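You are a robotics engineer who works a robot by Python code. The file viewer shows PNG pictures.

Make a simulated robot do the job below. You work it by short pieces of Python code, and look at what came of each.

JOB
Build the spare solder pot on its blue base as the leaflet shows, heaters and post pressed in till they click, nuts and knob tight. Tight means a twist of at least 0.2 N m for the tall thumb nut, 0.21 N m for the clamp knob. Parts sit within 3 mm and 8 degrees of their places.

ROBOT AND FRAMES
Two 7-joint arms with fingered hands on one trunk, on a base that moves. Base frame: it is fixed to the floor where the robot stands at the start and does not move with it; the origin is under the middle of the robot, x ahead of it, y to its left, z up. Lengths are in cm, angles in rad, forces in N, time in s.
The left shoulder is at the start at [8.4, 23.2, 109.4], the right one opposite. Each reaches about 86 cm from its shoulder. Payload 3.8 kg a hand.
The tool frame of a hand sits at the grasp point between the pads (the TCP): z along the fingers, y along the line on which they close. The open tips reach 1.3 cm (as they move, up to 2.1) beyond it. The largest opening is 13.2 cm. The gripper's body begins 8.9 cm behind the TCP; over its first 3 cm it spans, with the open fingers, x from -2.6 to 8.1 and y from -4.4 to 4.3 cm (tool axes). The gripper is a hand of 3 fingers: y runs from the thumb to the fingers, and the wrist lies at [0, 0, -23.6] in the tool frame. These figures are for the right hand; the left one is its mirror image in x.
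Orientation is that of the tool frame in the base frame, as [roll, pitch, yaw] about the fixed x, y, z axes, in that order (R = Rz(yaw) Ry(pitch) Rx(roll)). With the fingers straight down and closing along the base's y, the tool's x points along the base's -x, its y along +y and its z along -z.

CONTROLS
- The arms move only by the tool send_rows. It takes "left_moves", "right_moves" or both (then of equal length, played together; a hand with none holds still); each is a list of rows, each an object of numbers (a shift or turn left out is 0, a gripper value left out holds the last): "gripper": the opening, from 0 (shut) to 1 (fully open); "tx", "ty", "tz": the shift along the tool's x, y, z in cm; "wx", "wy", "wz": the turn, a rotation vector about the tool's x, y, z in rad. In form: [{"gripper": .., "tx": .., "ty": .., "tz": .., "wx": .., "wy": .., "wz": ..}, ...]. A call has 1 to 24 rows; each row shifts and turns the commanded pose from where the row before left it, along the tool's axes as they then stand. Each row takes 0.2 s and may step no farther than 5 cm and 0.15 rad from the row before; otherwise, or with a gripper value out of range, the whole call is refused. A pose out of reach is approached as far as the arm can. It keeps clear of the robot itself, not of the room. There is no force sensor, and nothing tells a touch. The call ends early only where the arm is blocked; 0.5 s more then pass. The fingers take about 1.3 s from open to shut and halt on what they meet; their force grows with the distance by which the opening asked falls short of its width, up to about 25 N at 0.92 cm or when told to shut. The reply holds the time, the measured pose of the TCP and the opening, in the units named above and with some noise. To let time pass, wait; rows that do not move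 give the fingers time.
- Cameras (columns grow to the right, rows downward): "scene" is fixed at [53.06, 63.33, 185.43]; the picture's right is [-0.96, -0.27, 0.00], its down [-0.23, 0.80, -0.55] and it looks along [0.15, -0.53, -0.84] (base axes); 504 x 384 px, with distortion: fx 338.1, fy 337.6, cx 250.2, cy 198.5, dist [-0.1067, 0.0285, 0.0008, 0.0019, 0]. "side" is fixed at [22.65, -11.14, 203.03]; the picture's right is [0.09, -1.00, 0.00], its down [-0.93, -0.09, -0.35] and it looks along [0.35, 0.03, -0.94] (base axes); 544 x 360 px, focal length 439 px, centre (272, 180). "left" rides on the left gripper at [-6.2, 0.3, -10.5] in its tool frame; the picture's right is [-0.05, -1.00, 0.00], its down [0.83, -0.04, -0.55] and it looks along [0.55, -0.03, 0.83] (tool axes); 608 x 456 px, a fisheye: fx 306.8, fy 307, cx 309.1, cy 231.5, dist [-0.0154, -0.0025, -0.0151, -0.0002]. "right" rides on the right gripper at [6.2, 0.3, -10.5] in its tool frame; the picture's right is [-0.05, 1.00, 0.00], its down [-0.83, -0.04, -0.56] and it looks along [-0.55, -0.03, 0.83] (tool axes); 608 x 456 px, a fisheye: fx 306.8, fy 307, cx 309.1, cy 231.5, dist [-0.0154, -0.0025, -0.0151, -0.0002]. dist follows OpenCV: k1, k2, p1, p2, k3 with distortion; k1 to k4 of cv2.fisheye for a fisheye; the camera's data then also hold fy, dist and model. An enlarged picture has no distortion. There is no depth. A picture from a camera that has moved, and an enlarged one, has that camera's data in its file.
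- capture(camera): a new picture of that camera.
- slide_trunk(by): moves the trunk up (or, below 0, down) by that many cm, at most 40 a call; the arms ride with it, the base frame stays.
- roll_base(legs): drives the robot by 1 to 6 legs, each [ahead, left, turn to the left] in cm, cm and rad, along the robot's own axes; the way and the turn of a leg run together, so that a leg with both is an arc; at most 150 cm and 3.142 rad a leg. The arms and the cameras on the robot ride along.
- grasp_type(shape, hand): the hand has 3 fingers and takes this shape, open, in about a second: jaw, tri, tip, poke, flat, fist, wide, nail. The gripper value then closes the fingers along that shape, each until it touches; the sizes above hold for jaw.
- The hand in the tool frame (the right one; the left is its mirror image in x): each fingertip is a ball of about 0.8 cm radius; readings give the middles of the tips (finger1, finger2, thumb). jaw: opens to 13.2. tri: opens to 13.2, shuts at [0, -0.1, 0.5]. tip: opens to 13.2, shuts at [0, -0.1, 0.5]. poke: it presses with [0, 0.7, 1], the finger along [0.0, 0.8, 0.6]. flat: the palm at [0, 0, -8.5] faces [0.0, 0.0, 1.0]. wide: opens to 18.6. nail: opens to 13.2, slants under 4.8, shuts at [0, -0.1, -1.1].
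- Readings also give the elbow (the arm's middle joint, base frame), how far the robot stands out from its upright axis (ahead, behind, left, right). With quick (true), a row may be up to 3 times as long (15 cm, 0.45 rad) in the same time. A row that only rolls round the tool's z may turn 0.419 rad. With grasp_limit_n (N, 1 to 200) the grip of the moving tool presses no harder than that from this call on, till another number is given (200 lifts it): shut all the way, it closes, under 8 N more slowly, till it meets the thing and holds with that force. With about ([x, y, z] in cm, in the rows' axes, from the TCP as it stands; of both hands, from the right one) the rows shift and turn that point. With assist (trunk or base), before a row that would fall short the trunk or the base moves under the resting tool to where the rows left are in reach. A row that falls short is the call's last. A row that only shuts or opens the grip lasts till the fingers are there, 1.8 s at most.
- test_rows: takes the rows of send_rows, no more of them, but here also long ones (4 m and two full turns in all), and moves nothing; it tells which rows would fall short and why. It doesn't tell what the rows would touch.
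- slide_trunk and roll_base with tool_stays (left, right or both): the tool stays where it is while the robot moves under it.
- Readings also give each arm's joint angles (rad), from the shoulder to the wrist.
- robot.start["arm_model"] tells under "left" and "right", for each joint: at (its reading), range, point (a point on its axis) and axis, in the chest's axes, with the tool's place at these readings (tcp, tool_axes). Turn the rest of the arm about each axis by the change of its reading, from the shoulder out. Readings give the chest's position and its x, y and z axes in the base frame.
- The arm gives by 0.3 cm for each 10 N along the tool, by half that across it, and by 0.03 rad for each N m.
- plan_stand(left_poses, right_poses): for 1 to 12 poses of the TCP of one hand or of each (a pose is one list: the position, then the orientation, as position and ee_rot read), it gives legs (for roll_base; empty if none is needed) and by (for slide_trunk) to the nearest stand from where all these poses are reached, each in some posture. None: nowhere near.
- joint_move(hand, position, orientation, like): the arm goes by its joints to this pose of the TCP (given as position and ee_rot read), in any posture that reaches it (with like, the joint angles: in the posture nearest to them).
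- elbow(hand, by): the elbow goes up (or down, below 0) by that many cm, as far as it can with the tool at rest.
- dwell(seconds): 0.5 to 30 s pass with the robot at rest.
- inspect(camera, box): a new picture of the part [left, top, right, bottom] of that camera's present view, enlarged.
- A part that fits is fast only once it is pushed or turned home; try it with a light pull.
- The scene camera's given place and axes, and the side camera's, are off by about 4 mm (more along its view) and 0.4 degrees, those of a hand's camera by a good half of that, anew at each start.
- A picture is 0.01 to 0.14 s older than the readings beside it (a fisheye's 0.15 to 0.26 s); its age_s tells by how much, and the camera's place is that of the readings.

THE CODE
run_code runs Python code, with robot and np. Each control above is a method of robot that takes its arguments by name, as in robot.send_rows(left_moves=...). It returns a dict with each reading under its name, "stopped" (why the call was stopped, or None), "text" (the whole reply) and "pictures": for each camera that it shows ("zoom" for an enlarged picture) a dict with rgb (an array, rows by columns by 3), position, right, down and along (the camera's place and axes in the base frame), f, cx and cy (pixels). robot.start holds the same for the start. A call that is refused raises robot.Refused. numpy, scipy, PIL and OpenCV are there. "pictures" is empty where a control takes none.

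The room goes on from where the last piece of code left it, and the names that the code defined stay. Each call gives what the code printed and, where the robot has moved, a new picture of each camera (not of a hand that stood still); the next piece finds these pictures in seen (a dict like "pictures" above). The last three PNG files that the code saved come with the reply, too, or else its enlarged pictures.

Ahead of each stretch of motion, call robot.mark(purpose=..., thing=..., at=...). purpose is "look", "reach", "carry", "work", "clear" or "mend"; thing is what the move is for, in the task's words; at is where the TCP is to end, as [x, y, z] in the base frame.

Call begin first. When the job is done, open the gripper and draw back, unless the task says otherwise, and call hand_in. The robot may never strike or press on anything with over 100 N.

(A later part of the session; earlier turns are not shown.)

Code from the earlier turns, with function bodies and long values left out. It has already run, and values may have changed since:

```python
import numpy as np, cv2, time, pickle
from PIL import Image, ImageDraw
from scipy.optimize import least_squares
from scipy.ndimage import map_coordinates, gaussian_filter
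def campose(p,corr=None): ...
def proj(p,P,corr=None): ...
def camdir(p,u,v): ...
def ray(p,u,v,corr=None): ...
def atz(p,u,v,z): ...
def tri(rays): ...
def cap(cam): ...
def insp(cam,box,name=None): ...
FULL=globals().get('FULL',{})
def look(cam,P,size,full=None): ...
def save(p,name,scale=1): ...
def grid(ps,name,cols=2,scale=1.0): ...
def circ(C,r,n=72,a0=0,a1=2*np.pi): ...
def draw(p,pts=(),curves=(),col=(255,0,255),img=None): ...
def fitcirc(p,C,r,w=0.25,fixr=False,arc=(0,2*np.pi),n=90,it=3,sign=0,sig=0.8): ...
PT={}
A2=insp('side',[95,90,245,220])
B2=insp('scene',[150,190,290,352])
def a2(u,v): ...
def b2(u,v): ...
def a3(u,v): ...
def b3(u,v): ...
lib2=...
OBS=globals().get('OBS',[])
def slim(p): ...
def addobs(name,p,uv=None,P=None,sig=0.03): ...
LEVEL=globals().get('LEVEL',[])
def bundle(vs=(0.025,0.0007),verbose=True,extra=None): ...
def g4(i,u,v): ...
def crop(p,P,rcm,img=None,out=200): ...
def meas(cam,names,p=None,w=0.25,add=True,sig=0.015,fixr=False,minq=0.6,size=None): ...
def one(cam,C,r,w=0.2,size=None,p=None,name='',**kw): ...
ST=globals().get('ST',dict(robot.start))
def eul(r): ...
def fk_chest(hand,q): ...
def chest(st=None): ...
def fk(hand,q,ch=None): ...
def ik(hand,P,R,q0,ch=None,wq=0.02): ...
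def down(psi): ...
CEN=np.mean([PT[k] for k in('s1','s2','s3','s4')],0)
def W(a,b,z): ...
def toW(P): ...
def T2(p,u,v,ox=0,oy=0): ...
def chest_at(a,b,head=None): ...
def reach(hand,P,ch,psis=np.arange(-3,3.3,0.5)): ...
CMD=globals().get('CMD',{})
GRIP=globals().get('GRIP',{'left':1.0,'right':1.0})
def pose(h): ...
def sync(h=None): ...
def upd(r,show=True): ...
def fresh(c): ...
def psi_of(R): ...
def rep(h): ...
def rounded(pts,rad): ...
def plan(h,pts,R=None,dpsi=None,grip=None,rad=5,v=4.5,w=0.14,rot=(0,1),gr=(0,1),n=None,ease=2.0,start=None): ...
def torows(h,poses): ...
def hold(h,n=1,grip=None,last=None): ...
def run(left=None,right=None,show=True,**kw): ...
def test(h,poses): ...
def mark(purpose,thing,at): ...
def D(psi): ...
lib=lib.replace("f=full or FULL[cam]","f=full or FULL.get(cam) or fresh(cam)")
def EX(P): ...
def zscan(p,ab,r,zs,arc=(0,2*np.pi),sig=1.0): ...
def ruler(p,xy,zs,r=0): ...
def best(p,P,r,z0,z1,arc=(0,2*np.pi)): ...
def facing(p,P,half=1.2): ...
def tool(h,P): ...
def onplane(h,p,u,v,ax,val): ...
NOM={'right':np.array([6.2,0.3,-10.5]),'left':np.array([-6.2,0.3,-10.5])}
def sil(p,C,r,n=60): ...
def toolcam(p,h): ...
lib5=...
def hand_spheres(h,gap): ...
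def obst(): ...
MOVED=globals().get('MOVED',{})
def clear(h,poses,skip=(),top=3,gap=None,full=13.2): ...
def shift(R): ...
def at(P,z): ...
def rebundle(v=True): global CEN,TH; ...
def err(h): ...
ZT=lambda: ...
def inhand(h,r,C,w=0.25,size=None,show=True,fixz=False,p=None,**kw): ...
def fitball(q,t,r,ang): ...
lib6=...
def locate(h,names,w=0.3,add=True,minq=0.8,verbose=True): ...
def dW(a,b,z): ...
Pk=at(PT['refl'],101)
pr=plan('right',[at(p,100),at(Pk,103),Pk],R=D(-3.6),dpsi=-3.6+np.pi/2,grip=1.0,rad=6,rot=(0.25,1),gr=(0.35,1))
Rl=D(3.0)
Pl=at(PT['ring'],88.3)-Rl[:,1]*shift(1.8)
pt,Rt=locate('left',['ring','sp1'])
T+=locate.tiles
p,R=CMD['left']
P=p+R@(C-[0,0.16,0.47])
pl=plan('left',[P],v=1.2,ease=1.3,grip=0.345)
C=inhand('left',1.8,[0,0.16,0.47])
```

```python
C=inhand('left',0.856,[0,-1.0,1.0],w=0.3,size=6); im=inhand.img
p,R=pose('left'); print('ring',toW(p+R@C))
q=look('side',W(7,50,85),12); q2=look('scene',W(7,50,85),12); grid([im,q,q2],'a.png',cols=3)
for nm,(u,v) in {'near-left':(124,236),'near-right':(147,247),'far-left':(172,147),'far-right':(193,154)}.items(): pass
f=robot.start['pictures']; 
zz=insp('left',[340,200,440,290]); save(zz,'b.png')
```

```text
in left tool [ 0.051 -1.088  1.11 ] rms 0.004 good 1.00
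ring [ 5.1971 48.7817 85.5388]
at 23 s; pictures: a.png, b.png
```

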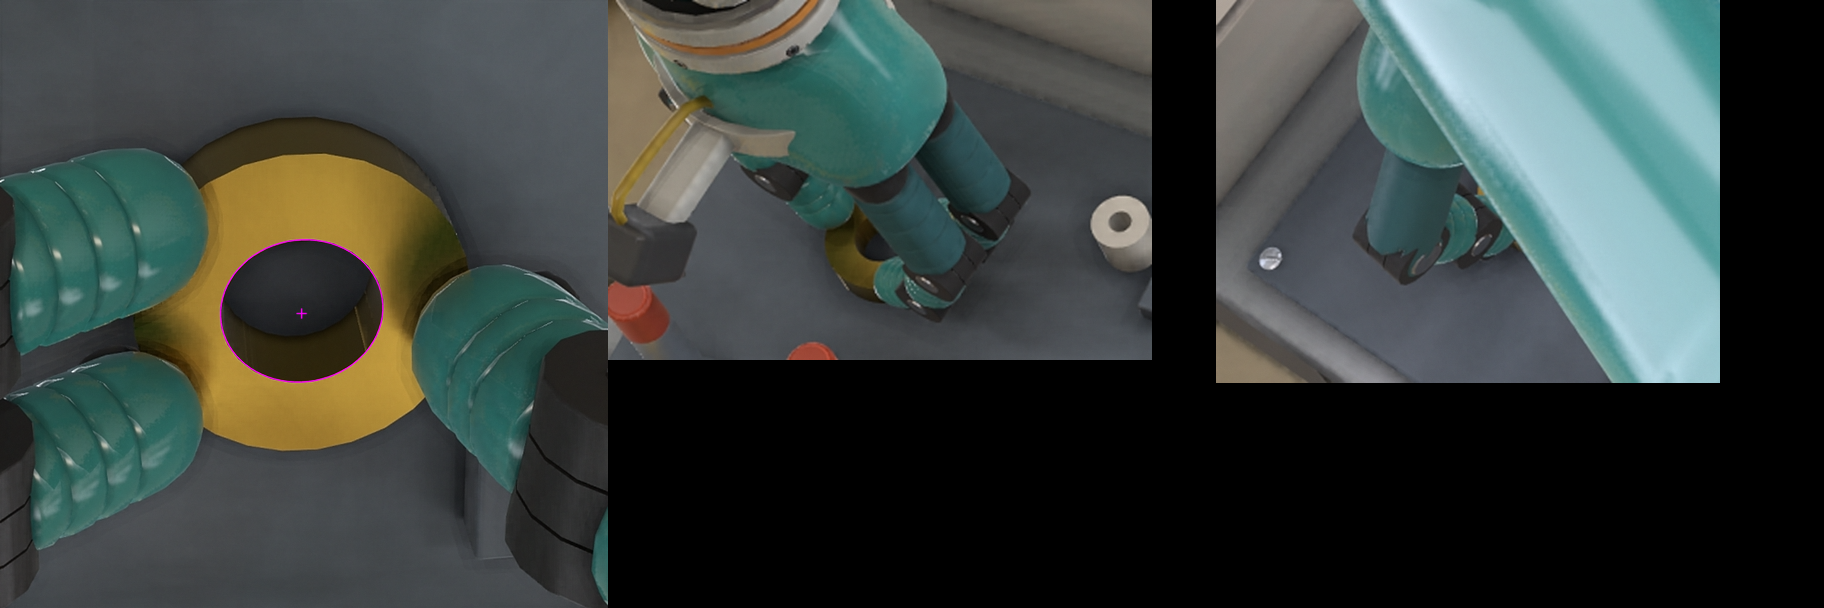

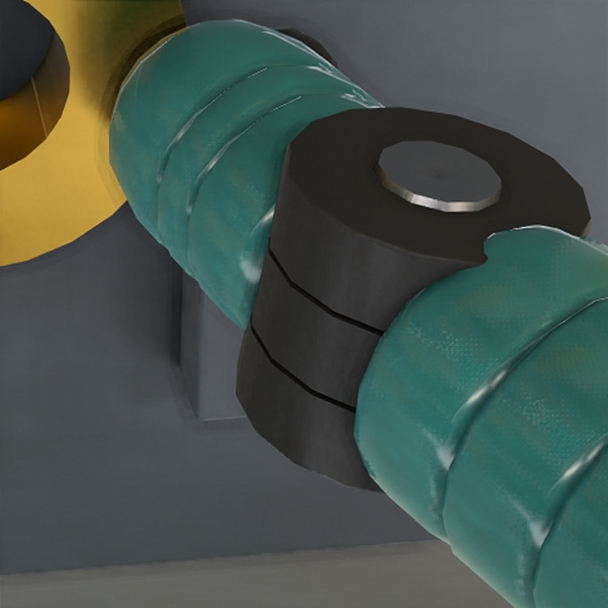

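```python
im=np.array(Image.fromarray(A2['rgb']).crop((120,40,280,140)).resize((800,500),Image.BICUBIC)); im2=np.array(Image.fromarray(B2['rgb']).crop((110,150,230,270)).resize((600,600),Image.BICUBIC))
grid([im,im2],'a.png')
for nm,o in {'r2 far':[a2(229,85),b2(1025,350)],'r2 near':[a2(214,118),b2(1050,366)],'r1 far':[a2(366,133),b2(1103,250)],'r1 near':[a2(351,165),b2(1126,264)]}.items():
    P,e=tri([ray(*x) for x in o]); print(nm,toW(P),e)
```

```text
r2 far [ 8.7497 51.122  85.382 ] [0.096, 0.096]
r2 near [ 6.0818 51.0526 85.0817] [0.136, 0.136]
r1 far [ 8.6982 40.0814 85.1772] [0.002, 0.002]
r1 near [ 6.0961 40.0419 85.0101] [0.055, 0.055]
at 23 s; pictures: a.png
```

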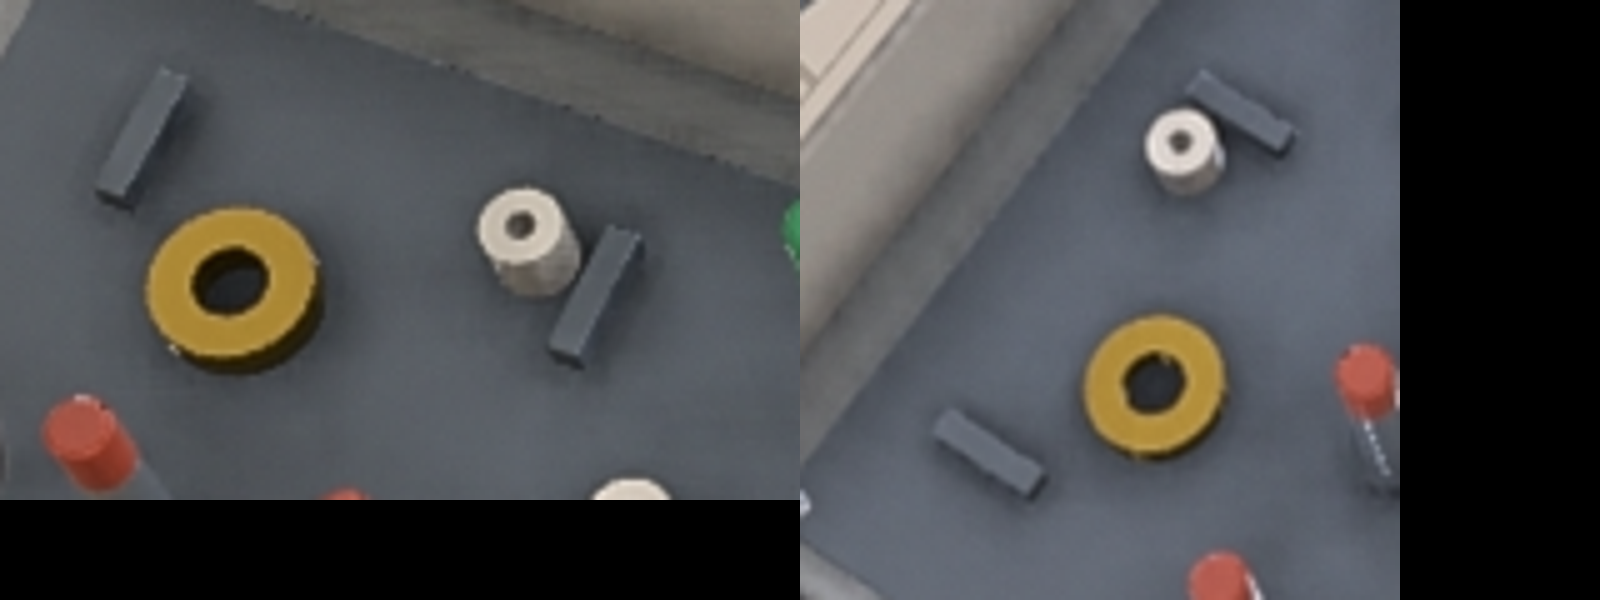

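```python
lib5=lib5.replace("for a in(6.6,7.6,8.6,9.6): O['rail1_%.0f'%a]=(a,40.2,0.6,CEN[2]-1.7); O['rail2_%.0f'%a]=(a,52.2,0.6,CEN[2]-1.7)","for a in(6.2,6.8,7.4,8.0,8.6): O['rail1_%.1f'%a]=(a,40.05,0.55,CEN[2]-1.5); O['rail2_%.1f'%a]=(a,51.05,0.55,CEN[2]-1.5)")
open('lib5.py','w').write(lib5); exec(lib5)
OBS[:]=[o for o in OBS if o[0]!='ring' or True]
for i,o in enumerate(OBS):
    if o[0]=='ring': OBS[i]=('ring0',)+o[1:]
    if o[0]=='disc': OBS[i]=('disc0',)+o[1:]
PT['ring0']=PT['ring'].copy(); PT['disc0']=PT['disc'].copy(); PT['ring']=W(5.1,48.7,PT['ring'][2])
for psi in np.arange(3.0,4.1,0.15): print(round(psi,2),clear('left',[(at(PT['ring'],z),D(psi),0.36) for z in(88,86,85.7)],skip=['ring']))
p,R=CMD['left']; R2=D(3.5); P=at(PT['ring'],87.4)-R2[:,1]*0.16
mark('mend','brass ring',P)
pl=[(p+[0,0,0.7],R,0.36)]; pl+=plan('left',[at(p,87.4),P],R=R2,rad=0.5,start=pl[-1],rot=(0.2,1))
r=run(left=pl+hold('left',2,last=pl[-1]))
C=inhand('left',1.8,[0,0.16,2.0],w=0.4); save(inhand.img,'a.png'); print(ST['left_fingertips'])
```

```text
3.0 [('rail2_6.2', (-0.34, 2)), ('rail2_6.8', (0.08, 2)), ('rail2_7.4', (0.6, 2))]
3.15 [('rail2_6.2', (0.01, 2)), ('rail2_6.8', (0.51, 2)), ('rail2_7.4', (1.06, 2))]
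3.3 [('rail2_6.2', (0.4, 2)), ('rail2_6.8', (0.94, 2)), ('rail2_7.4', (1.5, 2))]
3.45 [('rail2_6.2', (0.78, 2)), ('rail2_6.8', (1.35, 2)), ('sp1', (1.73, 2))]
3.6 [('rail2_6.2', (1.17, 2)), ('rail2_6.8', (1.76, 2)), ('sp1', (1.83, 2))]
3.75 [('rail2_6.2', (1.54, 2)), ('sp1', (1.63, 2)), ('h1', (1.64, 2))]
3.9 [('h1', (0.85, 2)), ('sp1', (1.6, 2)), ('rail2_6.2', (1.91, 2))]
4.05 [('h1', (0.16, 2)), ('sp1', (1.75, 2)), ('rail2_8.0', (2.0, 2))]
left W[ 5.11 48.62 87.31] psi -2.782 tilt [ 0.003  -0.0003] gap 4.67 | meas-cmd W[ 0.07 -0.23 -0.09] rot [-0.0003 -0.003   0.0011] | q [ 2.21  1.79 -1.9   1.73 -1.32  1.34  2.25] t 25.1
in left tool [ 0.236 -0.147  1.993] rms 0.003 good 1.00
[[-1.22, 3.23, 0.55], [1.19, 3.12, 0.5], [-0.04, -3.35, 0.41]]
at 25 s; pictures: scene, left, side, a.png
```

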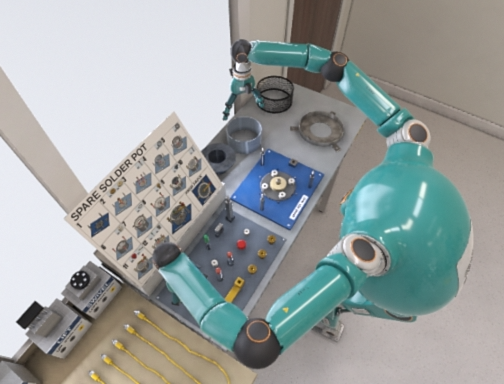

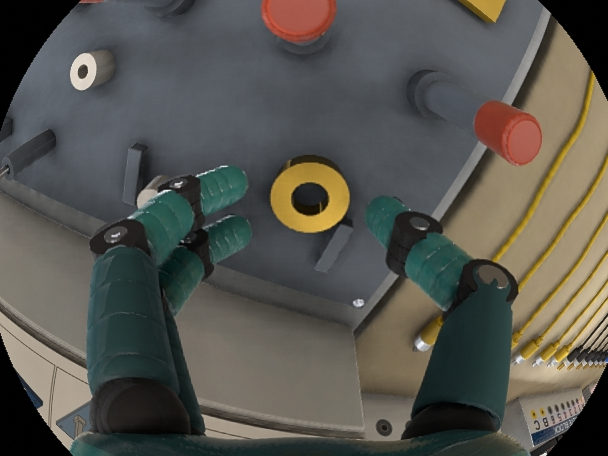

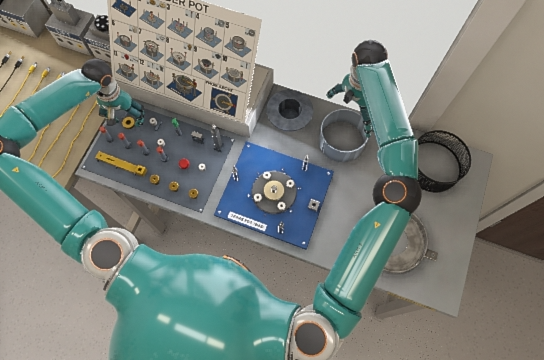

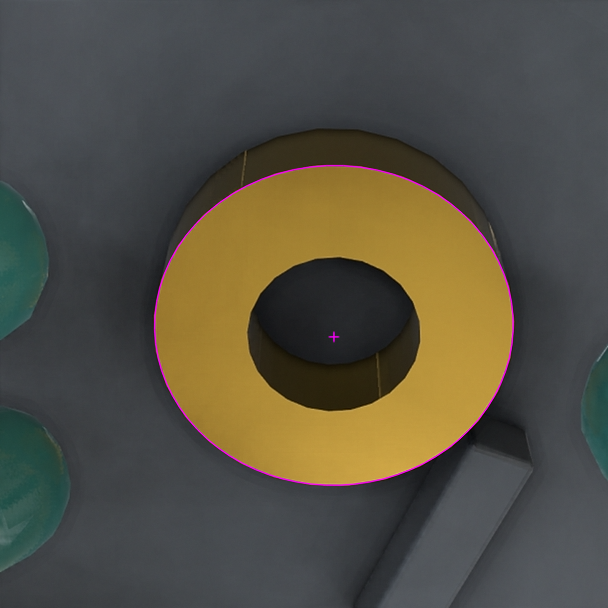

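```python
q=inhand.q
for u,v,z in[(474,443,C[2]+0.2),(533,463,C[2]+0.2),(478,418,C[2]+1),(525,430,C[2]+1)]:
    X=atz(q,u,v,z)-C; print(X.round(2),'to thumb shut',np.hypot(X[0],X[1]+2.55).round(2),'open',np.hypot(X[0],X[1]+3.4).round(2))
```

```text
[ 1.32 -1.57  0.2 ] to thumb shut 1.64 open 2.25
[ 1.54 -2.24  0.2 ] to thumb shut 1.57 open 1.93
[ 1.48 -1.71  1.  ] to thumb shut 1.7 open 2.25
[ 1.62 -2.26  1.  ] to thumb shut 1.64 open 1.98
at 25 s; pictures: none, as the robot has not moved
```

```python
p,R=CMD['left']; P=p+R@(C-[0,0.16,0.45])
mark('reach','brass ring',P)
pl=plan('left',[P],v=1.2,ease=1.3,grip=0.345)
r=run(left=pl+hold('left',1,last=pl[-1]),show=False)
r=run(left=hold('left',1,grip=0),grasp_limit_n=8); print(ST['left_fingertips'])
C=inhand('left',0.856,[0,0.16,0.47],size=6); save(inhand.img,'a.png')
```

```text
left W[ 5.09 48.92 85.91] psi -2.784 tilt [ 0.001  -0.0005] gap 2.69 | meas-cmd W[-0.06 -0.3   0.05] rot [-0.0005 -0.001  -0.0009] | q [ 2.17  1.78 -1.91  1.72 -1.32  1.3   2.23] t 26.8
[[-1.12, 2.35, 0.53], [1.23, 2.22, 0.53], [0.01, -2.28, 0.45]]
in left tool [-0.092  0.15   0.374] rms 0.002 good 1.00
at 27 s; pictures: scene, left, side, a.png
```

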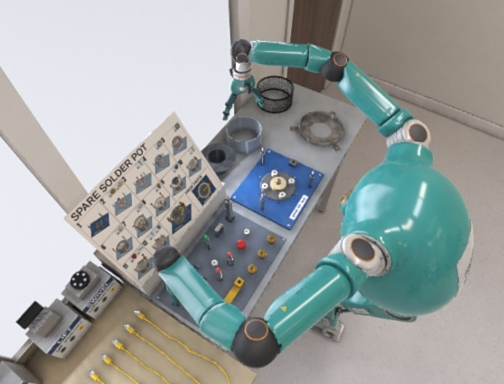

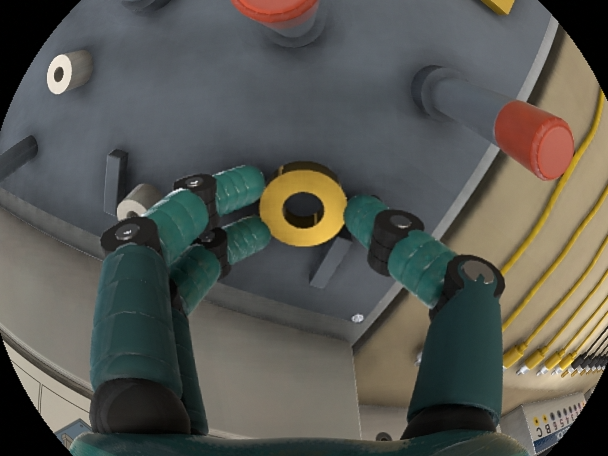

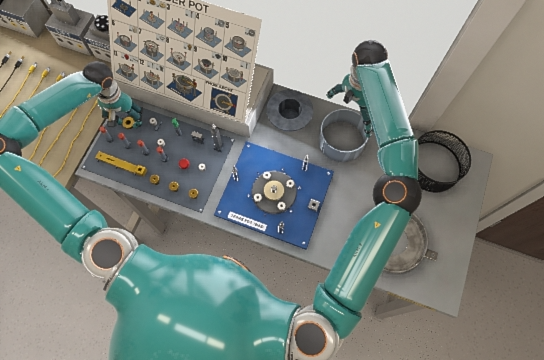

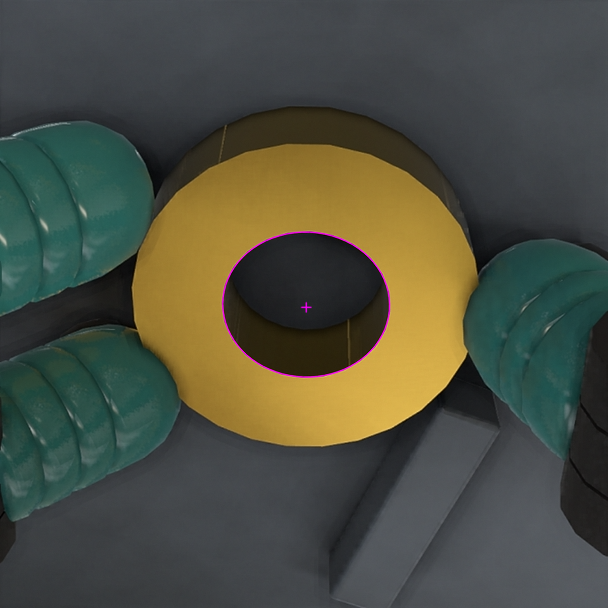

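```python
MOVED['ring']=None
p,R=CMD['left']; R2=D(2.0); P=at(CEN,91.2)-R2@np.array([-0.05,0.18,0])
pl=plan('left',[at(p,97.5),W(-1.5,24,99),at(P,99),P],R=R2,rad=[6,10,6],rot=(0.12,0.9))
print(clear('left',pl[2:],skip=['pin'],gap=3))
mark('carry','brass ring',P)
r=run(left=pl+hold('left',3,last=pl[-1]))
C=inhand('left',0.856,[0,0.16,0.47],size=6); im=inhand.img
pt,Rt=locate('left',['s1','s2','s3','s4']); print('ring',toW(pt+Rt@C))
q=look('right',pt+Rt@C-[0,0,1.5],8); grid([im,draw(q,[],[circ(pt+Rt@C,1.8),circ(PT['pin'],0.55)])],'a.png')
```

```text
[('disc', (3.0, 14)), ('s3', (3.49, 14)), ('s1', (3.54, 14))]
left W[ 0.08 -0.08 91.14] psi 1.996 tilt [-0.0003 -0.0021] gap 2.68 | meas-cmd W[-0.1  -0.11 -0.06] rot [-0.0021  0.0003 -0.0039] | q [ 2.42  0.73 -1.65  1.85 -1.19  1.28  1.96] t 31.0
in left tool [-0.125  0.182  0.33 ] rms 0.004 good 1.00
  missed s2 1.045 0.77
  missed s3 1.037 0.53
locate left n 2 cam shift [ 0.032  0.067  0.033  0.    -0.    -0.   ] | true-read [ 0.032 -0.013 -0.124] true-cmd [-0.071 -0.12  -0.184] cost 0.2
ring [-0.1028 -0.0532 90.6859]
at 31 s; pictures: scene, left, side, a.png
```

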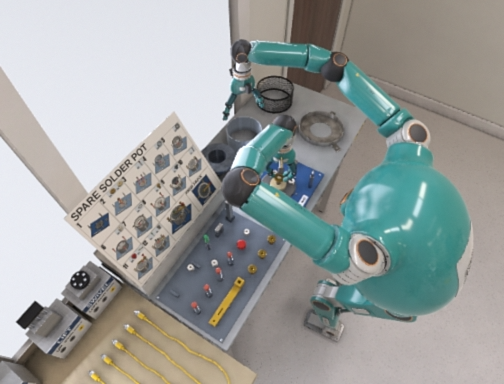

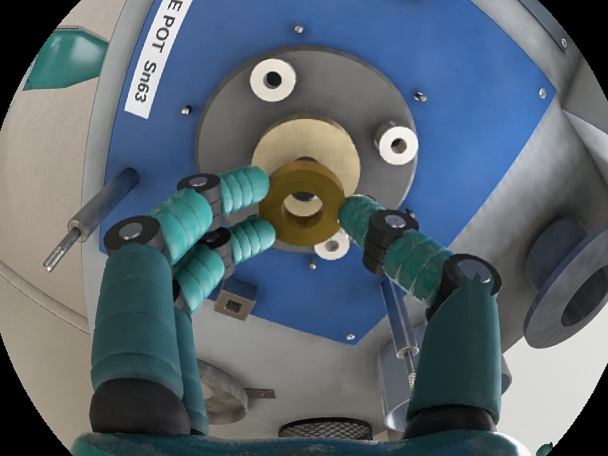

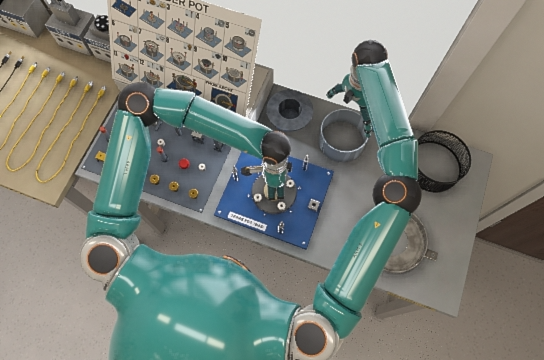

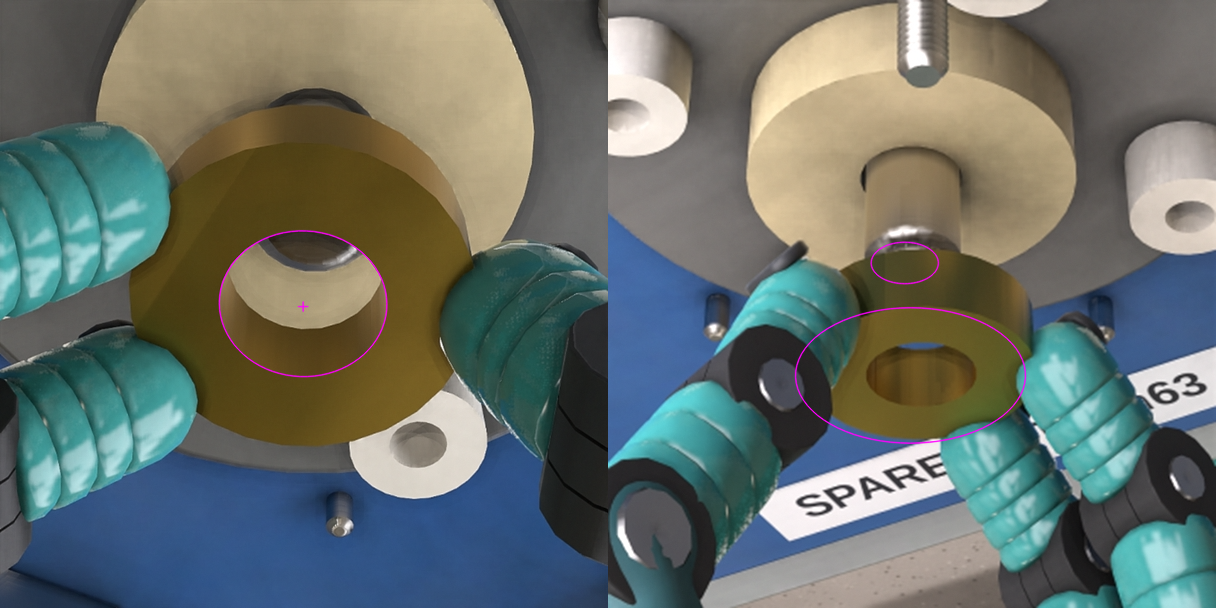

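```python
p,R=CMD['left']; p1=p+dW(0.10,0.05,-0.5); p2=p1+[0,0,-2.25]
mark('carry','brass ring',p2)
pl=plan('left',[p1,p2],rad=0.3,v=0.9,ease=1.5)
r=run(left=pl+hold('left',2,last=pl[-1]))
C=inhand('left',1.8,[-0.1,0.18,0.33],size=6); im=inhand.img
pt,Rt=locate('left',['s1','s4']); print('ring',toW(pt+Rt@C))
q=look('right',pt+Rt@C-[0,0,1],8); grid([im,q],'a.png')
```

```text
left W[ 0.19 -0.01 88.48] psi 1.996 tilt [-0.0003 -0.0021] gap 2.69 | meas-cmd W[-0.1  -0.09  0.03] rot [-0.0021  0.0003 -0.0039] | q [ 2.37  0.71 -1.68  1.86 -1.24  1.24  1.98] t 32.5
in left tool [-0.161  0.122  0.173] rms 0.019 good 0.67
locate left n 2 cam shift [ 0.054  0.081  0.167  0.    -0.    -0.   ] | true-read [ 0.042 -0.024 -0.119] true-cmd [-0.055 -0.111 -0.089] cost 1.0
ring [ 0.0516  0.0636 88.188 ]
at 33 s; pictures: scene, left, side, a.png
```

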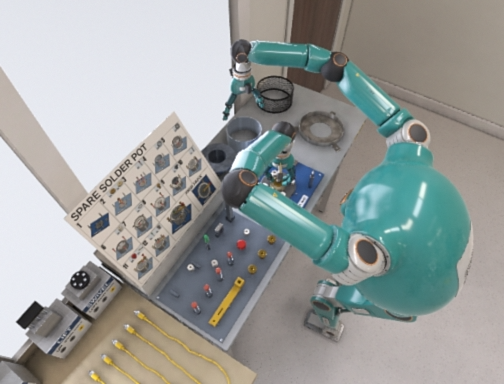

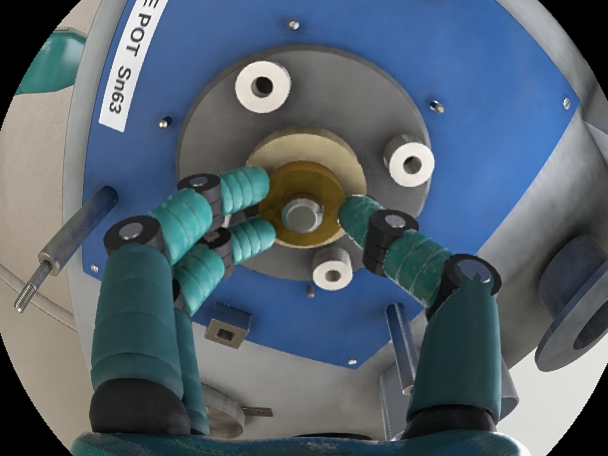

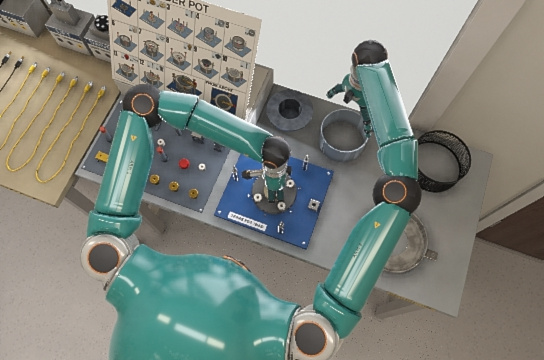

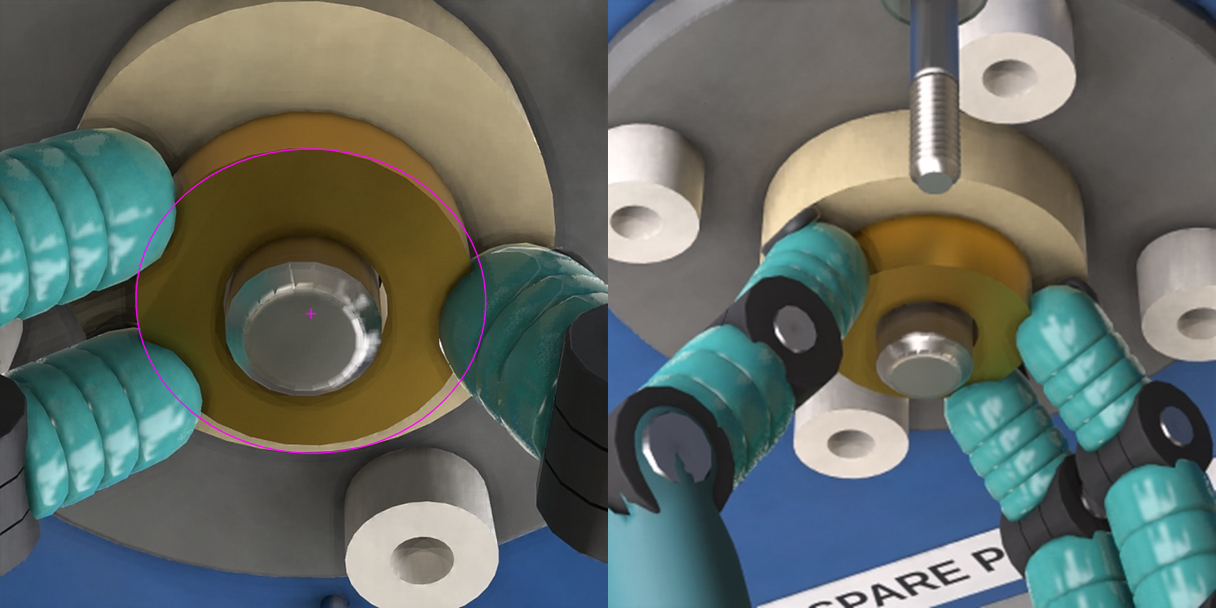

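```python
MOVED['ring']=(0,0,1.8,CEN[2]+1.2)
p,R=CMD['left']
mark('clear','brass ring',p)
r=run(left=[(p+[0,0,-0.1],R,0.34)],show=False)
P=at(PT['h4'],100)
pl=plan('left',[at(p,99),W(-3,20,101),P],R=D(np.pi/2),rad=[6,8],rot=(0.2,1),grip=0.6,gr=(0.3,1))
print(clear('left',pl,skip=['pin','ring','disc']), clear('left',[(P,D(np.pi/2),1.0)]))
mark('reach','heater',P)
r=run(left=pl)
r=upd(robot.grasp_type(shape='tri',hand='left')); GRIP['left']=1.0; print(r['text'])
sd=rebundle()
```

```text
[('s3', (1.61, 0)), ('s1', (1.68, 0)), ('s4', (2.63, 0))] [('probe', (6.28, 0)), ('h4', (9.69, 0)), ('leaflet', (9.69, 0))]
left W[-1.58 33.46 99.99] psi 1.573 tilt [-0.0021 -0.0015] gap 7.84 | meas-cmd W[-0.05 -0.19 -0.01] rot [-0.0015  0.0021  0.0023] | q [ 2.37  1.76 -1.53  2.11 -1.15  1.68  0.86] t 36.1
time: 37.0
left_position: [70.81, 25.03, 99.98]
left_ee_rot: [3.14, 0.0, -1.837]
left_finger_gap: 13.03
left_shape: tri
left_fingertips: [[-1.13, 7.29, 0.58], [1.21, 7.27, 0.49], [-0.05, -7.43, 0.48]]
left_joint angles: [2.374, 1.756, -1.534, 2.108, -1.147, 1.677, 0.862]
left_elbow: [55.98, 50.66, 119.21]
right_position: [81.84, -26.2, 100.89]
right_ee_rot: [-3.14, 0.007, -0.725]
right_finger_gap: 13.18
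right_shape: jaw
right_fingertips: [[1.24, 7.46, 0.56], [-1.14, 7.35, 0.57], [-0.05, -7.48, 0.42]]
right_joint angles: [2.354, 0.791, -1.635, 0.89, 1.977, -1.682, 2.618]
right_elbow: [52.84, -33.17, 120.21]
trunk travel left (down, up): [-37.5, 10.7]
robot x, y, heading: [23.72, 5.37, -0.263]
stands out: [72.5, 28.0, 59.5, 36.7]
chest position: [27.72, 4.11, 107.17]
chest axes: [[0.8603, -0.2342, -0.4528], [0.2626, 0.9649, 0.0], [0.4369, -0.1189, 0.8916]]
side [-0.2215 -0.1896  0.2569 -0.0006 -0.      0.0025] sd [0.1436 0.2024 0.1617 0.0016 0.0011 0.0008] rms 0.031 n 32
scene [-0.247  -0.3187  0.2676 -0.0039 -0.0033 -0.0013] sd [0.1577 0.1678 0.1557 0.0013 0.0013 0.0009] rms 0.032 n 29
left [ 0.1136 -0.1054  0.0645 -0.0004  0.      0.0061] sd [0.042  0.0953 0.1374 0.0011 0.0012 0.001 ] rms 0.018 n 43
right [-0.0991  0.0876 -0.0635 -0.0004  0.0012  0.0042] sd [0.0392 0.0957 0.1384 0.0013 0.0011 0.001 ] rms 0.021 n 32
worst [('h1', 'side', np.float64(0.092)), ('h1', 'scene', np.float64(0.082)), ('psock', 'right', np.float64(0.075)), ('sp3', 'right', np.float64(0.014)), ('psock', 'scene', np.float64(0.073)), ('s4', 'left', np.float64(0.013))]
views [0.1411 0.1137 0.1486 0.0005 0.0008 0.0011]
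CEN [63.4316 -7.661  86.6847] TH -0.2693 sd [0.0252 0.025  0.1636]
at 37 s; pictures: scene, left, side
```

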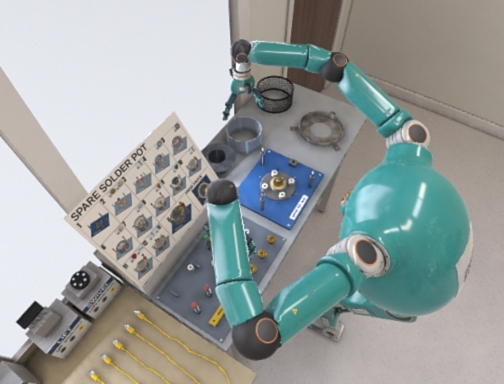

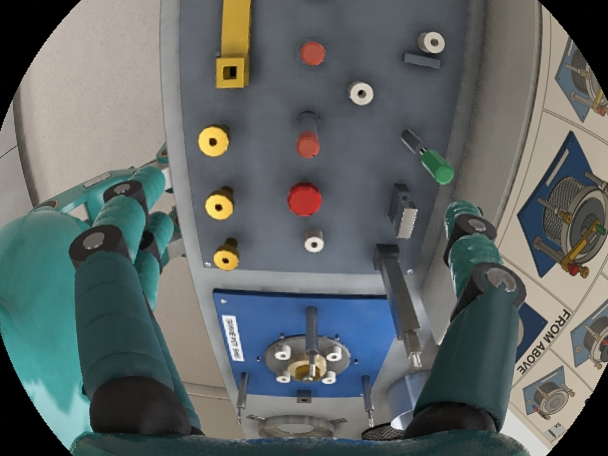

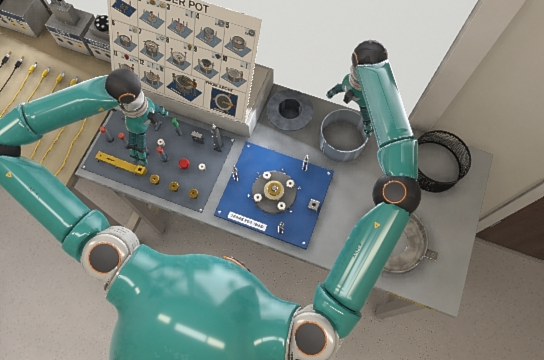

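```python
R=D(np.pi/2); P=at(PT['h4'],94.0)+dW(0.05,0.15,0)
mark('reach','heater',P)
pl=plan('left',[P],R=R,grip=0.18,n=6)
r=run(left=pl+hold('left',3,last=pl[-1])); print(ST['left_fingertips'])
pt,Rt=locate('left',['sp2','sp3'])
f=toolcam(FULL['left'],'left'); q=toolcam(look('left',np.array([0,0,4.]),8,full=f),'left'); q2=look('right',PT['h4']-[0,0,2],14)
grid([q,q2],'a.png')
```

```text
left W[-1.66 33.49 93.92] psi 1.574 tilt [-0.0015  0.0004] gap 2.89 | meas-cmd W[-0.19 -0.31 -0.08] rot [0.0004 0.0015 0.0031] | q [ 2.33  1.77 -1.67  2.18 -1.25  1.52  0.87] t 39.3
[[-1.17, 2.09, 0.54], [1.24, 2.11, 0.48], [-0.01, -2.64, 0.36]]
locate left n 2 cam shift [ 0.038  0.104 -0.015  0.    -0.    -0.   ] | true-read [ 0.135  0.143 -0.123] true-cmd [-0.054 -0.171 -0.203] cost 0.4
at 39 s; pictures: scene, left, side, a.png
```

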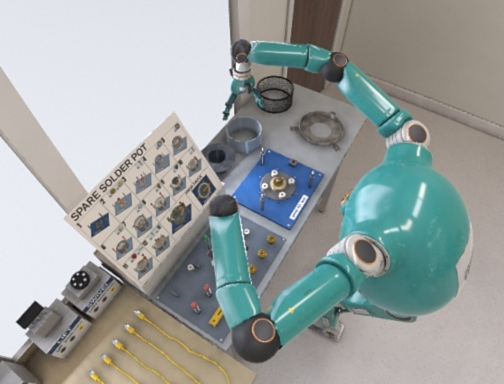

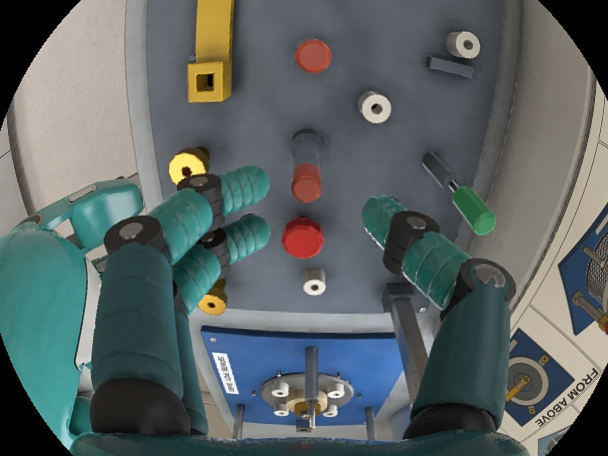

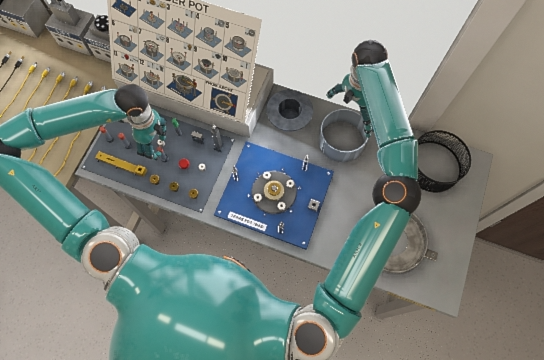

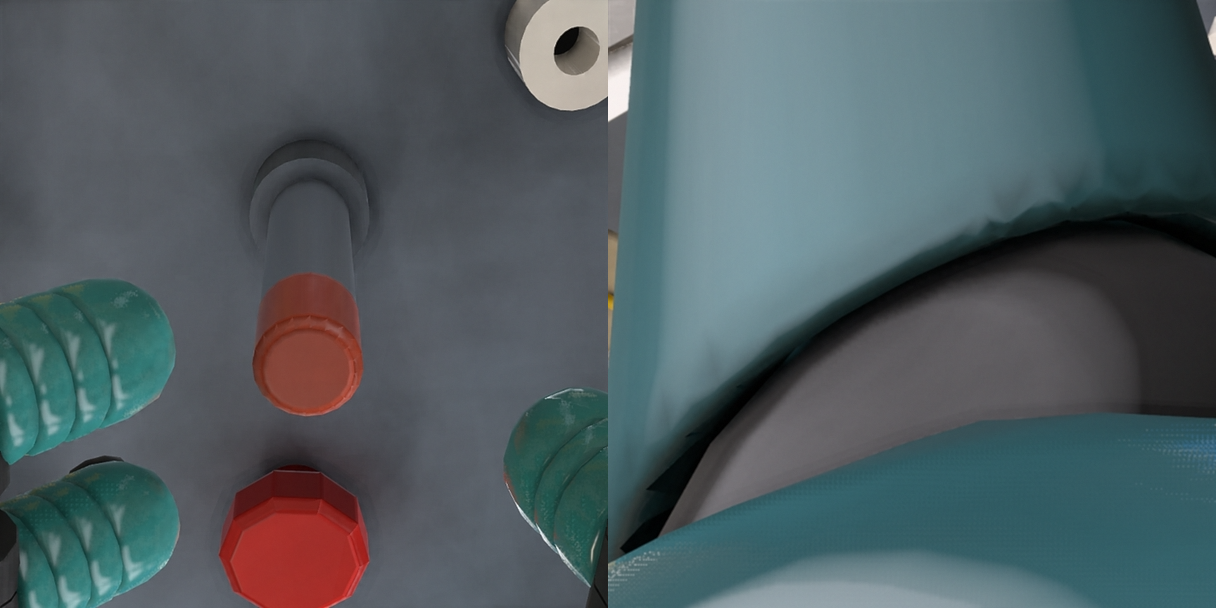

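```python
lib=lib.replace("def campose(p,corr=None):\n","def campose(p,corr=None):\n    if p.get('true') is not None: return p['true']\n")
lib=lib.replace("['pictures']['zoom']); p['cam']=cam\n","['pictures']['zoom']); p['cam']=cam\n    if cam in FULL: p['true']=FULL[cam].get('true')\n")
open('lib.py','w').write(lib); exec(lib)
lib2=lib2.replace("if k!='rgb'}","if k not in('rgb','true')}"); open('lib2.py','w').write(lib2); exec(lib2)
lib6=lib6.replace("f=FULL.get(h) or fresh(h); obs=[]","f=FULL.get(h) or fresh(h); f['true']=None; obs=[]").replace("    locate.tiles=tiles\n","    locate.tiles=tiles; f['true']=(o+x[:3],R2)\n")
lib6+=r'''
def toolcam(p,h):
    s=1 if h=='right' else -1
    q=dict(p); q['position']=NOM[h].copy(); q['true']=None
    q['right']=np.array([-0.0520,0.9986*s,0]); q['down']=np.array([-0.8311*s,-0.0433,-0.5545]); q['along']=np.array([-0.5537*s,-0.0288,0.8322])
    return q
def rodpts(q,P,ax,prims):
    """outline points and outward offsets of a body of revolution; ax: unit axis, s counts along it from P"""
    o,_=campose(q); pts=[];nrm=[]
    for pr in prims:
        if pr[0]=='line':
            _,r,s0,s1=pr[:4]; v=o-P; v=v-ax*(v@ax); L=np.linalg.norm(v); e1=v/L; e2=np.cross(ax,e1)
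            for sg in(1,-1):
                n=e1*r/L+sg*e2*np.sqrt(1-r*r/L/L)
                for s in np.linspace(s0,s1,pr[4] if len(pr)>4 else 14): pts.append(P+ax*s+n*r); nrm.append(n)
        else:
            _,r,s,a0,a1=pr[:5]; v=o-P; v=v-ax*(v@ax); e1=v/np.linalg.norm(v); e2=np.cross(ax,e1)
            for a in np.radians(np.linspace(a0,a1,pr[5] if len(pr)>5 else 24)):
                n=e1*np.cos(a)+e2*np.sin(a); pts.append(P+ax*s+n*r); nrm.append(n)
    return np.array(pts),np.array(nrm)
def fitrod(views,P,ax,w=0.2,it=4,tilt=0.05,fixz=None,verbose=True,prior=1.0):
    """views: list of (picture, primitives). Gives the point, the axis"""
    P0=np.array(P,float); ax0=np.array(ax,float)/np.linalg.norm(ax); x=np.zeros(5)
    def un(x):
        a=ax0+[x[3],x[4],0]; return P0+x[:3],a/np.linalg.norm(a)
    G=[gaussian_filter(q['rgb'].astype(float),(0.9,0.9,0)) for q,_ in views]
    for k in range(it):
        E=[]
        for (q,pr),g in zip(views,G):
            X,N=rodpts(q,*un(x),pr); s=np.linspace(-w,w,41)
            uv=proj(q,(X[:,None]+N[:,None]*s[None,:,None]).reshape(-1,3))
            v=np.stack([map_coordinates(g[...,c],[uv[:,1]-.5,uv[:,0]-.5],order=1,mode='nearest') for c in range(3)],-1).reshape(len(X),-1,3)
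            uv=uv.reshape(len(X),-1,2); m=np.linalg.norm(np.gradient(v,axis=1),axis=2); m=m*np.exp(-0.5*(s/w)**2); m[:,0]=m[:,-1]=0
            j=np.clip(m.argmax(1),1,39); I=np.arange(len(X)); den=m[I,j-1]-2*m[I,j]+m[I,j+1]
            off=np.where(den<0,0.5*(m[I,j-1]-m[I,j+1])/np.minimum(den,-1e-9),0)
            dn=(uv[:,21]-uv[:,19])/2; e=uv[I,j]+off[:,None]*dn
            teal=((v[...,1]-v[...,0]>18)&(v[...,2]-v[...,0]>14)&(v[...,1]>v[...,2]-12))
            jj=np.clip(j[:,None]+np.arange(-6,7),0,40); ok=~teal[I[:,None],jj].any(1)
            H,Wd=g.shape[:2]; ok&=(e[:,0]>2)&(e[:,0]<Wd-2)&(e[:,1]>2)&(e[:,1]<H-2)
            st=m[I,j]/np.linalg.norm(dn,axis=1); wt=ok*np.clip(st/5,0,1)
            E.append((e,dn/(dn**2).sum(1,keepdims=True)*(s[1]-s[0]),wt))
        def raw(x): return np.concatenate([((proj(q,rodpts(q,*un(x),pr)[0])-e)*n).sum(1) for (q,pr),(e,n,wt) in zip(views,E)])
        WT=np.concatenate([e[2] for e in E]); sc=max(0.008,w/8)
        def res(x):
            r=raw(x)/sc; r=np.sign(r)*np.sqrt(np.log1p(r*r))*WT
            return np.r_[r,x[3:]/tilt,x[:2]/prior,x[2]/(fixz or prior)]
        S=least_squares(res,x,x_scale=[1,1,1,.2,.2]); x=S.x; w=max(0.05,w*0.55)
    rr=raw(x); good=(np.abs(rr)<0.025)&(WT>0.3); P,ax=un(x); sd=np.sqrt(np.diag(np.linalg.inv(S.jac.T@S.jac)))
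    fitrod.imgs=[]
    for (q,pr),(e,n,wt) in zip(views,E):
        im=q['rgb'].copy(); uv=proj(q,rodpts(q,P,ax,pr)[0])
        for (u,v),t in zip(uv,wt): cv2.circle(im,(int((u-.5)*16),int((v-.5)*16)),20,(255,0,255) if t>0.3 else(255,255,0),-1,cv2.LINE_AA,4)
        fitrod.imgs.append(im)
    if verbose: print('rod: good %d/%d rms %.3f sd'%(good.sum(),len(rr),np.sqrt(np.mean(rr[good]**2)) if good.any() else 9),sd.round(3))
    return P,ax
'''
open('lib6.py','w').write(lib6); exec(lib6)
pt,Rt=locate('left',['sp2','sp3'])
q=look('left',PT['h4']-[0,0,2],5); q2=look('side',PT['h4']-[0,0,2],14); q3=look('scene',PT['h4']-[0,0,2],14); q4=look('left',PT['h3']-[0,0,2],5)
grid([q,q2,q3,q4],'a.png')
```

```text
locate left n 2 cam shift [ 0.038  0.104 -0.015  0.    -0.    -0.   ] | true-read [ 0.135  0.143 -0.123] true-cmd [-0.054 -0.171 -0.203] cost 0.4
at 39 s; pictures: a.png
```

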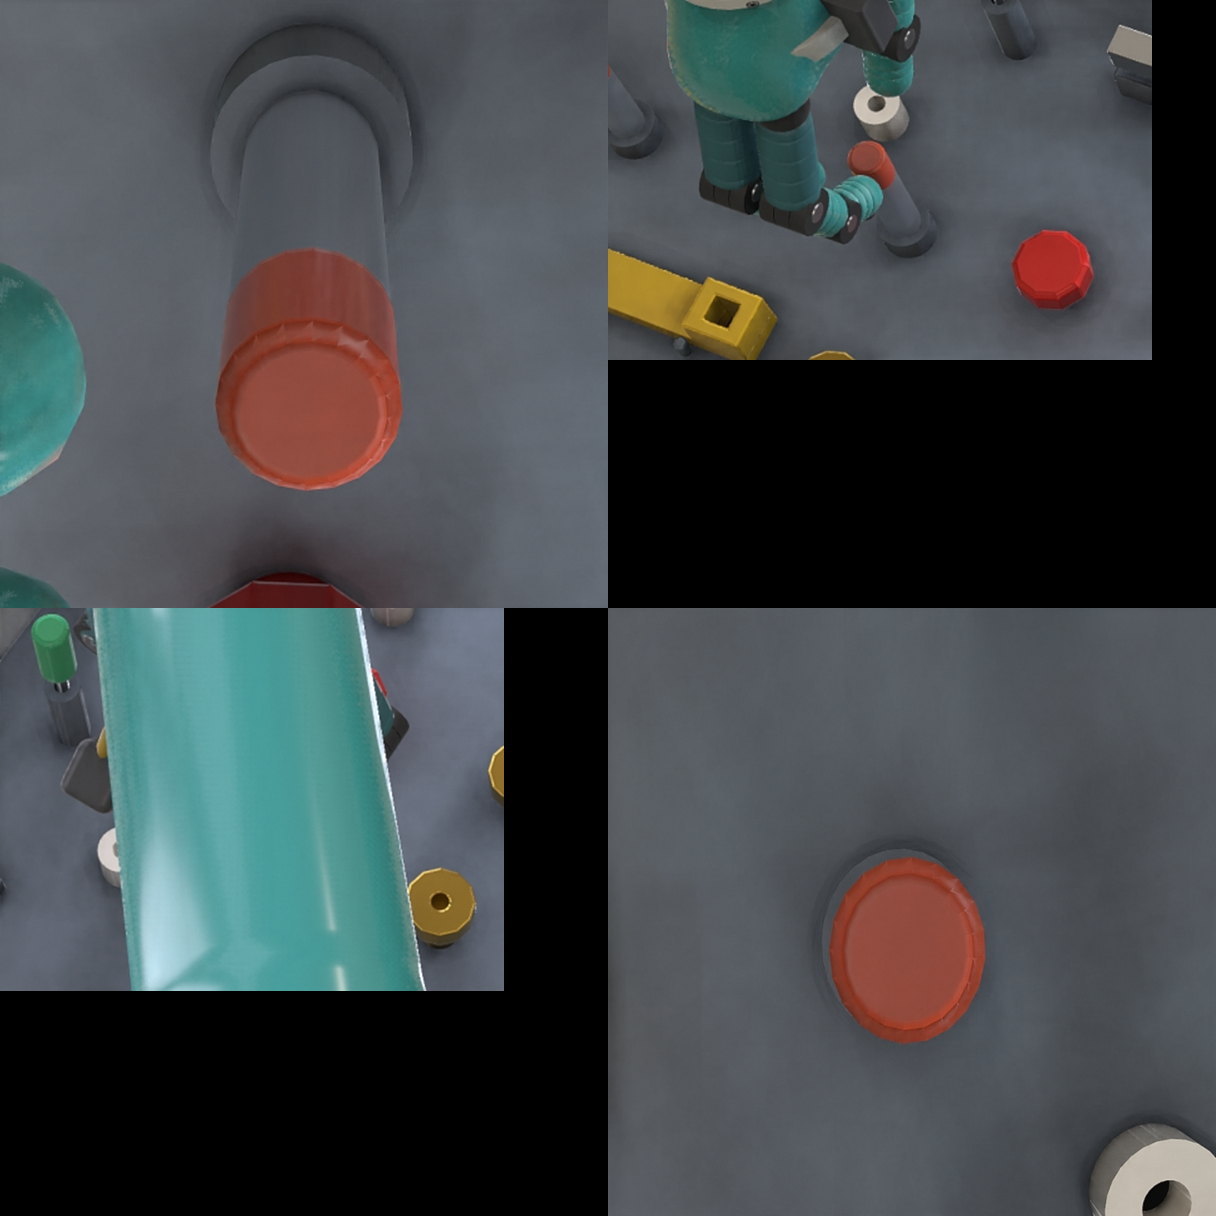

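```python
def online(q,u,v,P,off):
    o,_=campose(q); e=at(o-P,0); e/=np.linalg.norm(e); X,er=tri([ray(q,u,v),(P+e*off,np.array([0,0,1.]))]); return X[2]
P=W(-1.5,33.69,91.4)
for nm,u,v,off in[('far chamfer',308,490,-0.7),('near chamfer',310,322,0.7),('flat near',310,344,0.55),('flat far',309,475,-0.55),('red end',311,249,0.7),('body end',312,89,0.7),('holder top',313,56,1.05),('holder foot',313,24,1.05)]: print(nm,round(online(q,u,v,P,off),2))
HP=[('circ',0.7,0.15,110,250,20),('line',0.7,0.2,1.4,8),('circ',0.7,1.6,-75,75,20),('line',0.7,1.8,5.5,12),('circ',0.7,6.0,-75,75,20)]
P2,ax=fitrod([(q,HP),(q2,HP[:3])],P+[0,0,0.1],[0,0,-1],w=0.2); print(toW(P2),ax); grid(fitrod.imgs,'a.png')
```

```text
far chamfer 91.35
near chamfer 91.31
flat near 91.37
flat far 91.38
red end 89.81
body end 85.36
holder top 85.43
holder foot 84.21
rod: good 126/156 rms 0.008 sd [0.002 0.002 0.003 0.001 0.001]
[-1.4837 33.7002 91.5158] [-0.002  -0.0031 -1.    ]
at 39 s; pictures: a.png
```

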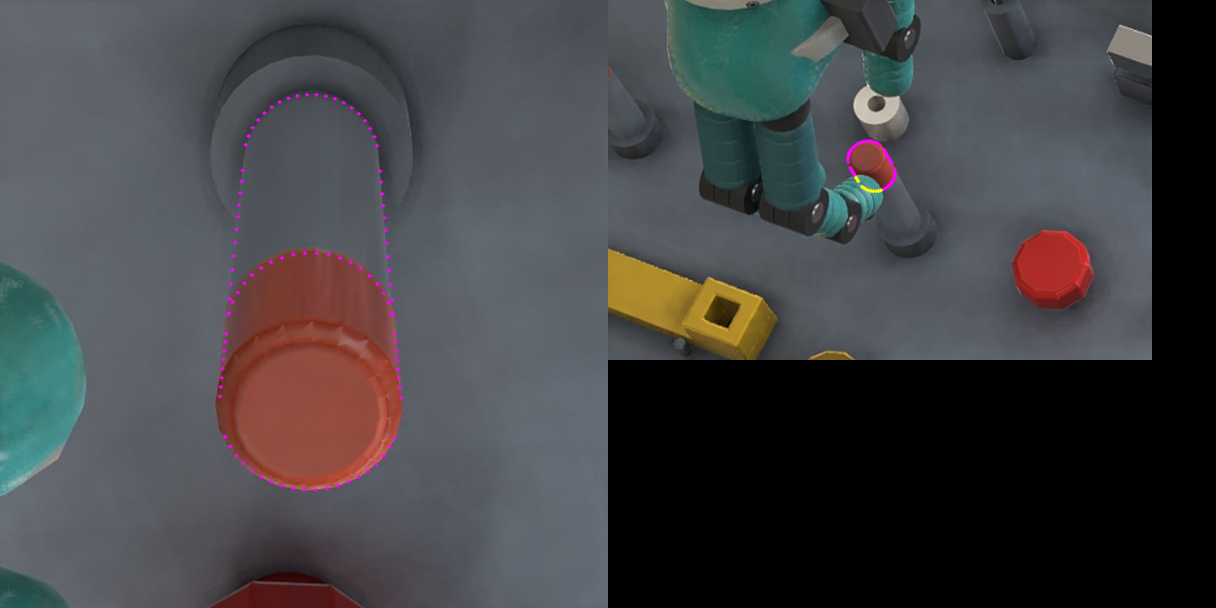

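```python
HP=[('circ',0.7,0.15,110,250,20),('line',0.7,0.2,1.4,8),('circ',0.7,1.66,-75,75,20),('line',0.7,1.8,5.5,12),('circ',0.7,6.05,-75,75,20)]
for i,k in enumerate(['h4','h3','h2','h1']): PT[k+'0']=PT[k].copy()
for i,o in enumerate(OBS):
    if o[0] in('h1','h2','h3','h4'): OBS[i]=(o[0]+'0',)+o[1:]
LEVEL.append(['h10','h20','h30','h40'])
for i,k in enumerate(['h4','h3','h2','h1']): PT[k]=W(-1.49,33.7+6*i,91.48)
C=(P2-pt)@Rt; print(C)
p,R=CMD['left']; P=p+R@(C-[-0.03,0.33,-0.5])
mark('reach','heater',P)
pl=plan('left',[P],v=1.5,ease=1.3,grip=0.17)
r=run(left=pl+hold('left',1,last=pl[-1]),show=False)
r=run(left=hold('left',1,grip=0),grasp_limit_n=10); print(ST['left_fingertips'])
r=run(left=hold('left',2)); print(ST['left_fingertips'])
f=toolcam(fresh('left'),'left'); q=toolcam(look('left',np.array([0,0.3,1.5]),6,full=f),'left'); save(q,'a.png')
```

```text
[-0.0722 -0.0435  2.2814]
left W[-1.2  33.81 91.1 ] psi 1.574 tilt [-0.0015  0.0004] gap 0.31 | meas-cmd W[-0.1  -0.03 -0.12] rot [0.0004 0.0015 0.0031] | q [ 2.26  1.76 -1.69  2.19 -1.31  1.44  0.87] t 41.8
[[-1.14, 0.97, 0.52], [1.18, 1.0, 0.48], [0.03, -0.9, 0.31]]
left W[-1.2  33.81 91.1 ] psi 1.574 tilt [-0.0015  0.0004] gap 0.32 | meas-cmd W[-0.1  -0.03 -0.12] rot [0.0004 0.0015 0.0031] | q [ 2.26  1.76 -1.69  2.19 -1.31  1.44  0.87] t 42.3
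[[-1.14, 0.97, 0.52], [1.18, 1.0, 0.48], [0.06, -1.01, 0.44]]
at 42 s; pictures: scene, left, side, a.png
```

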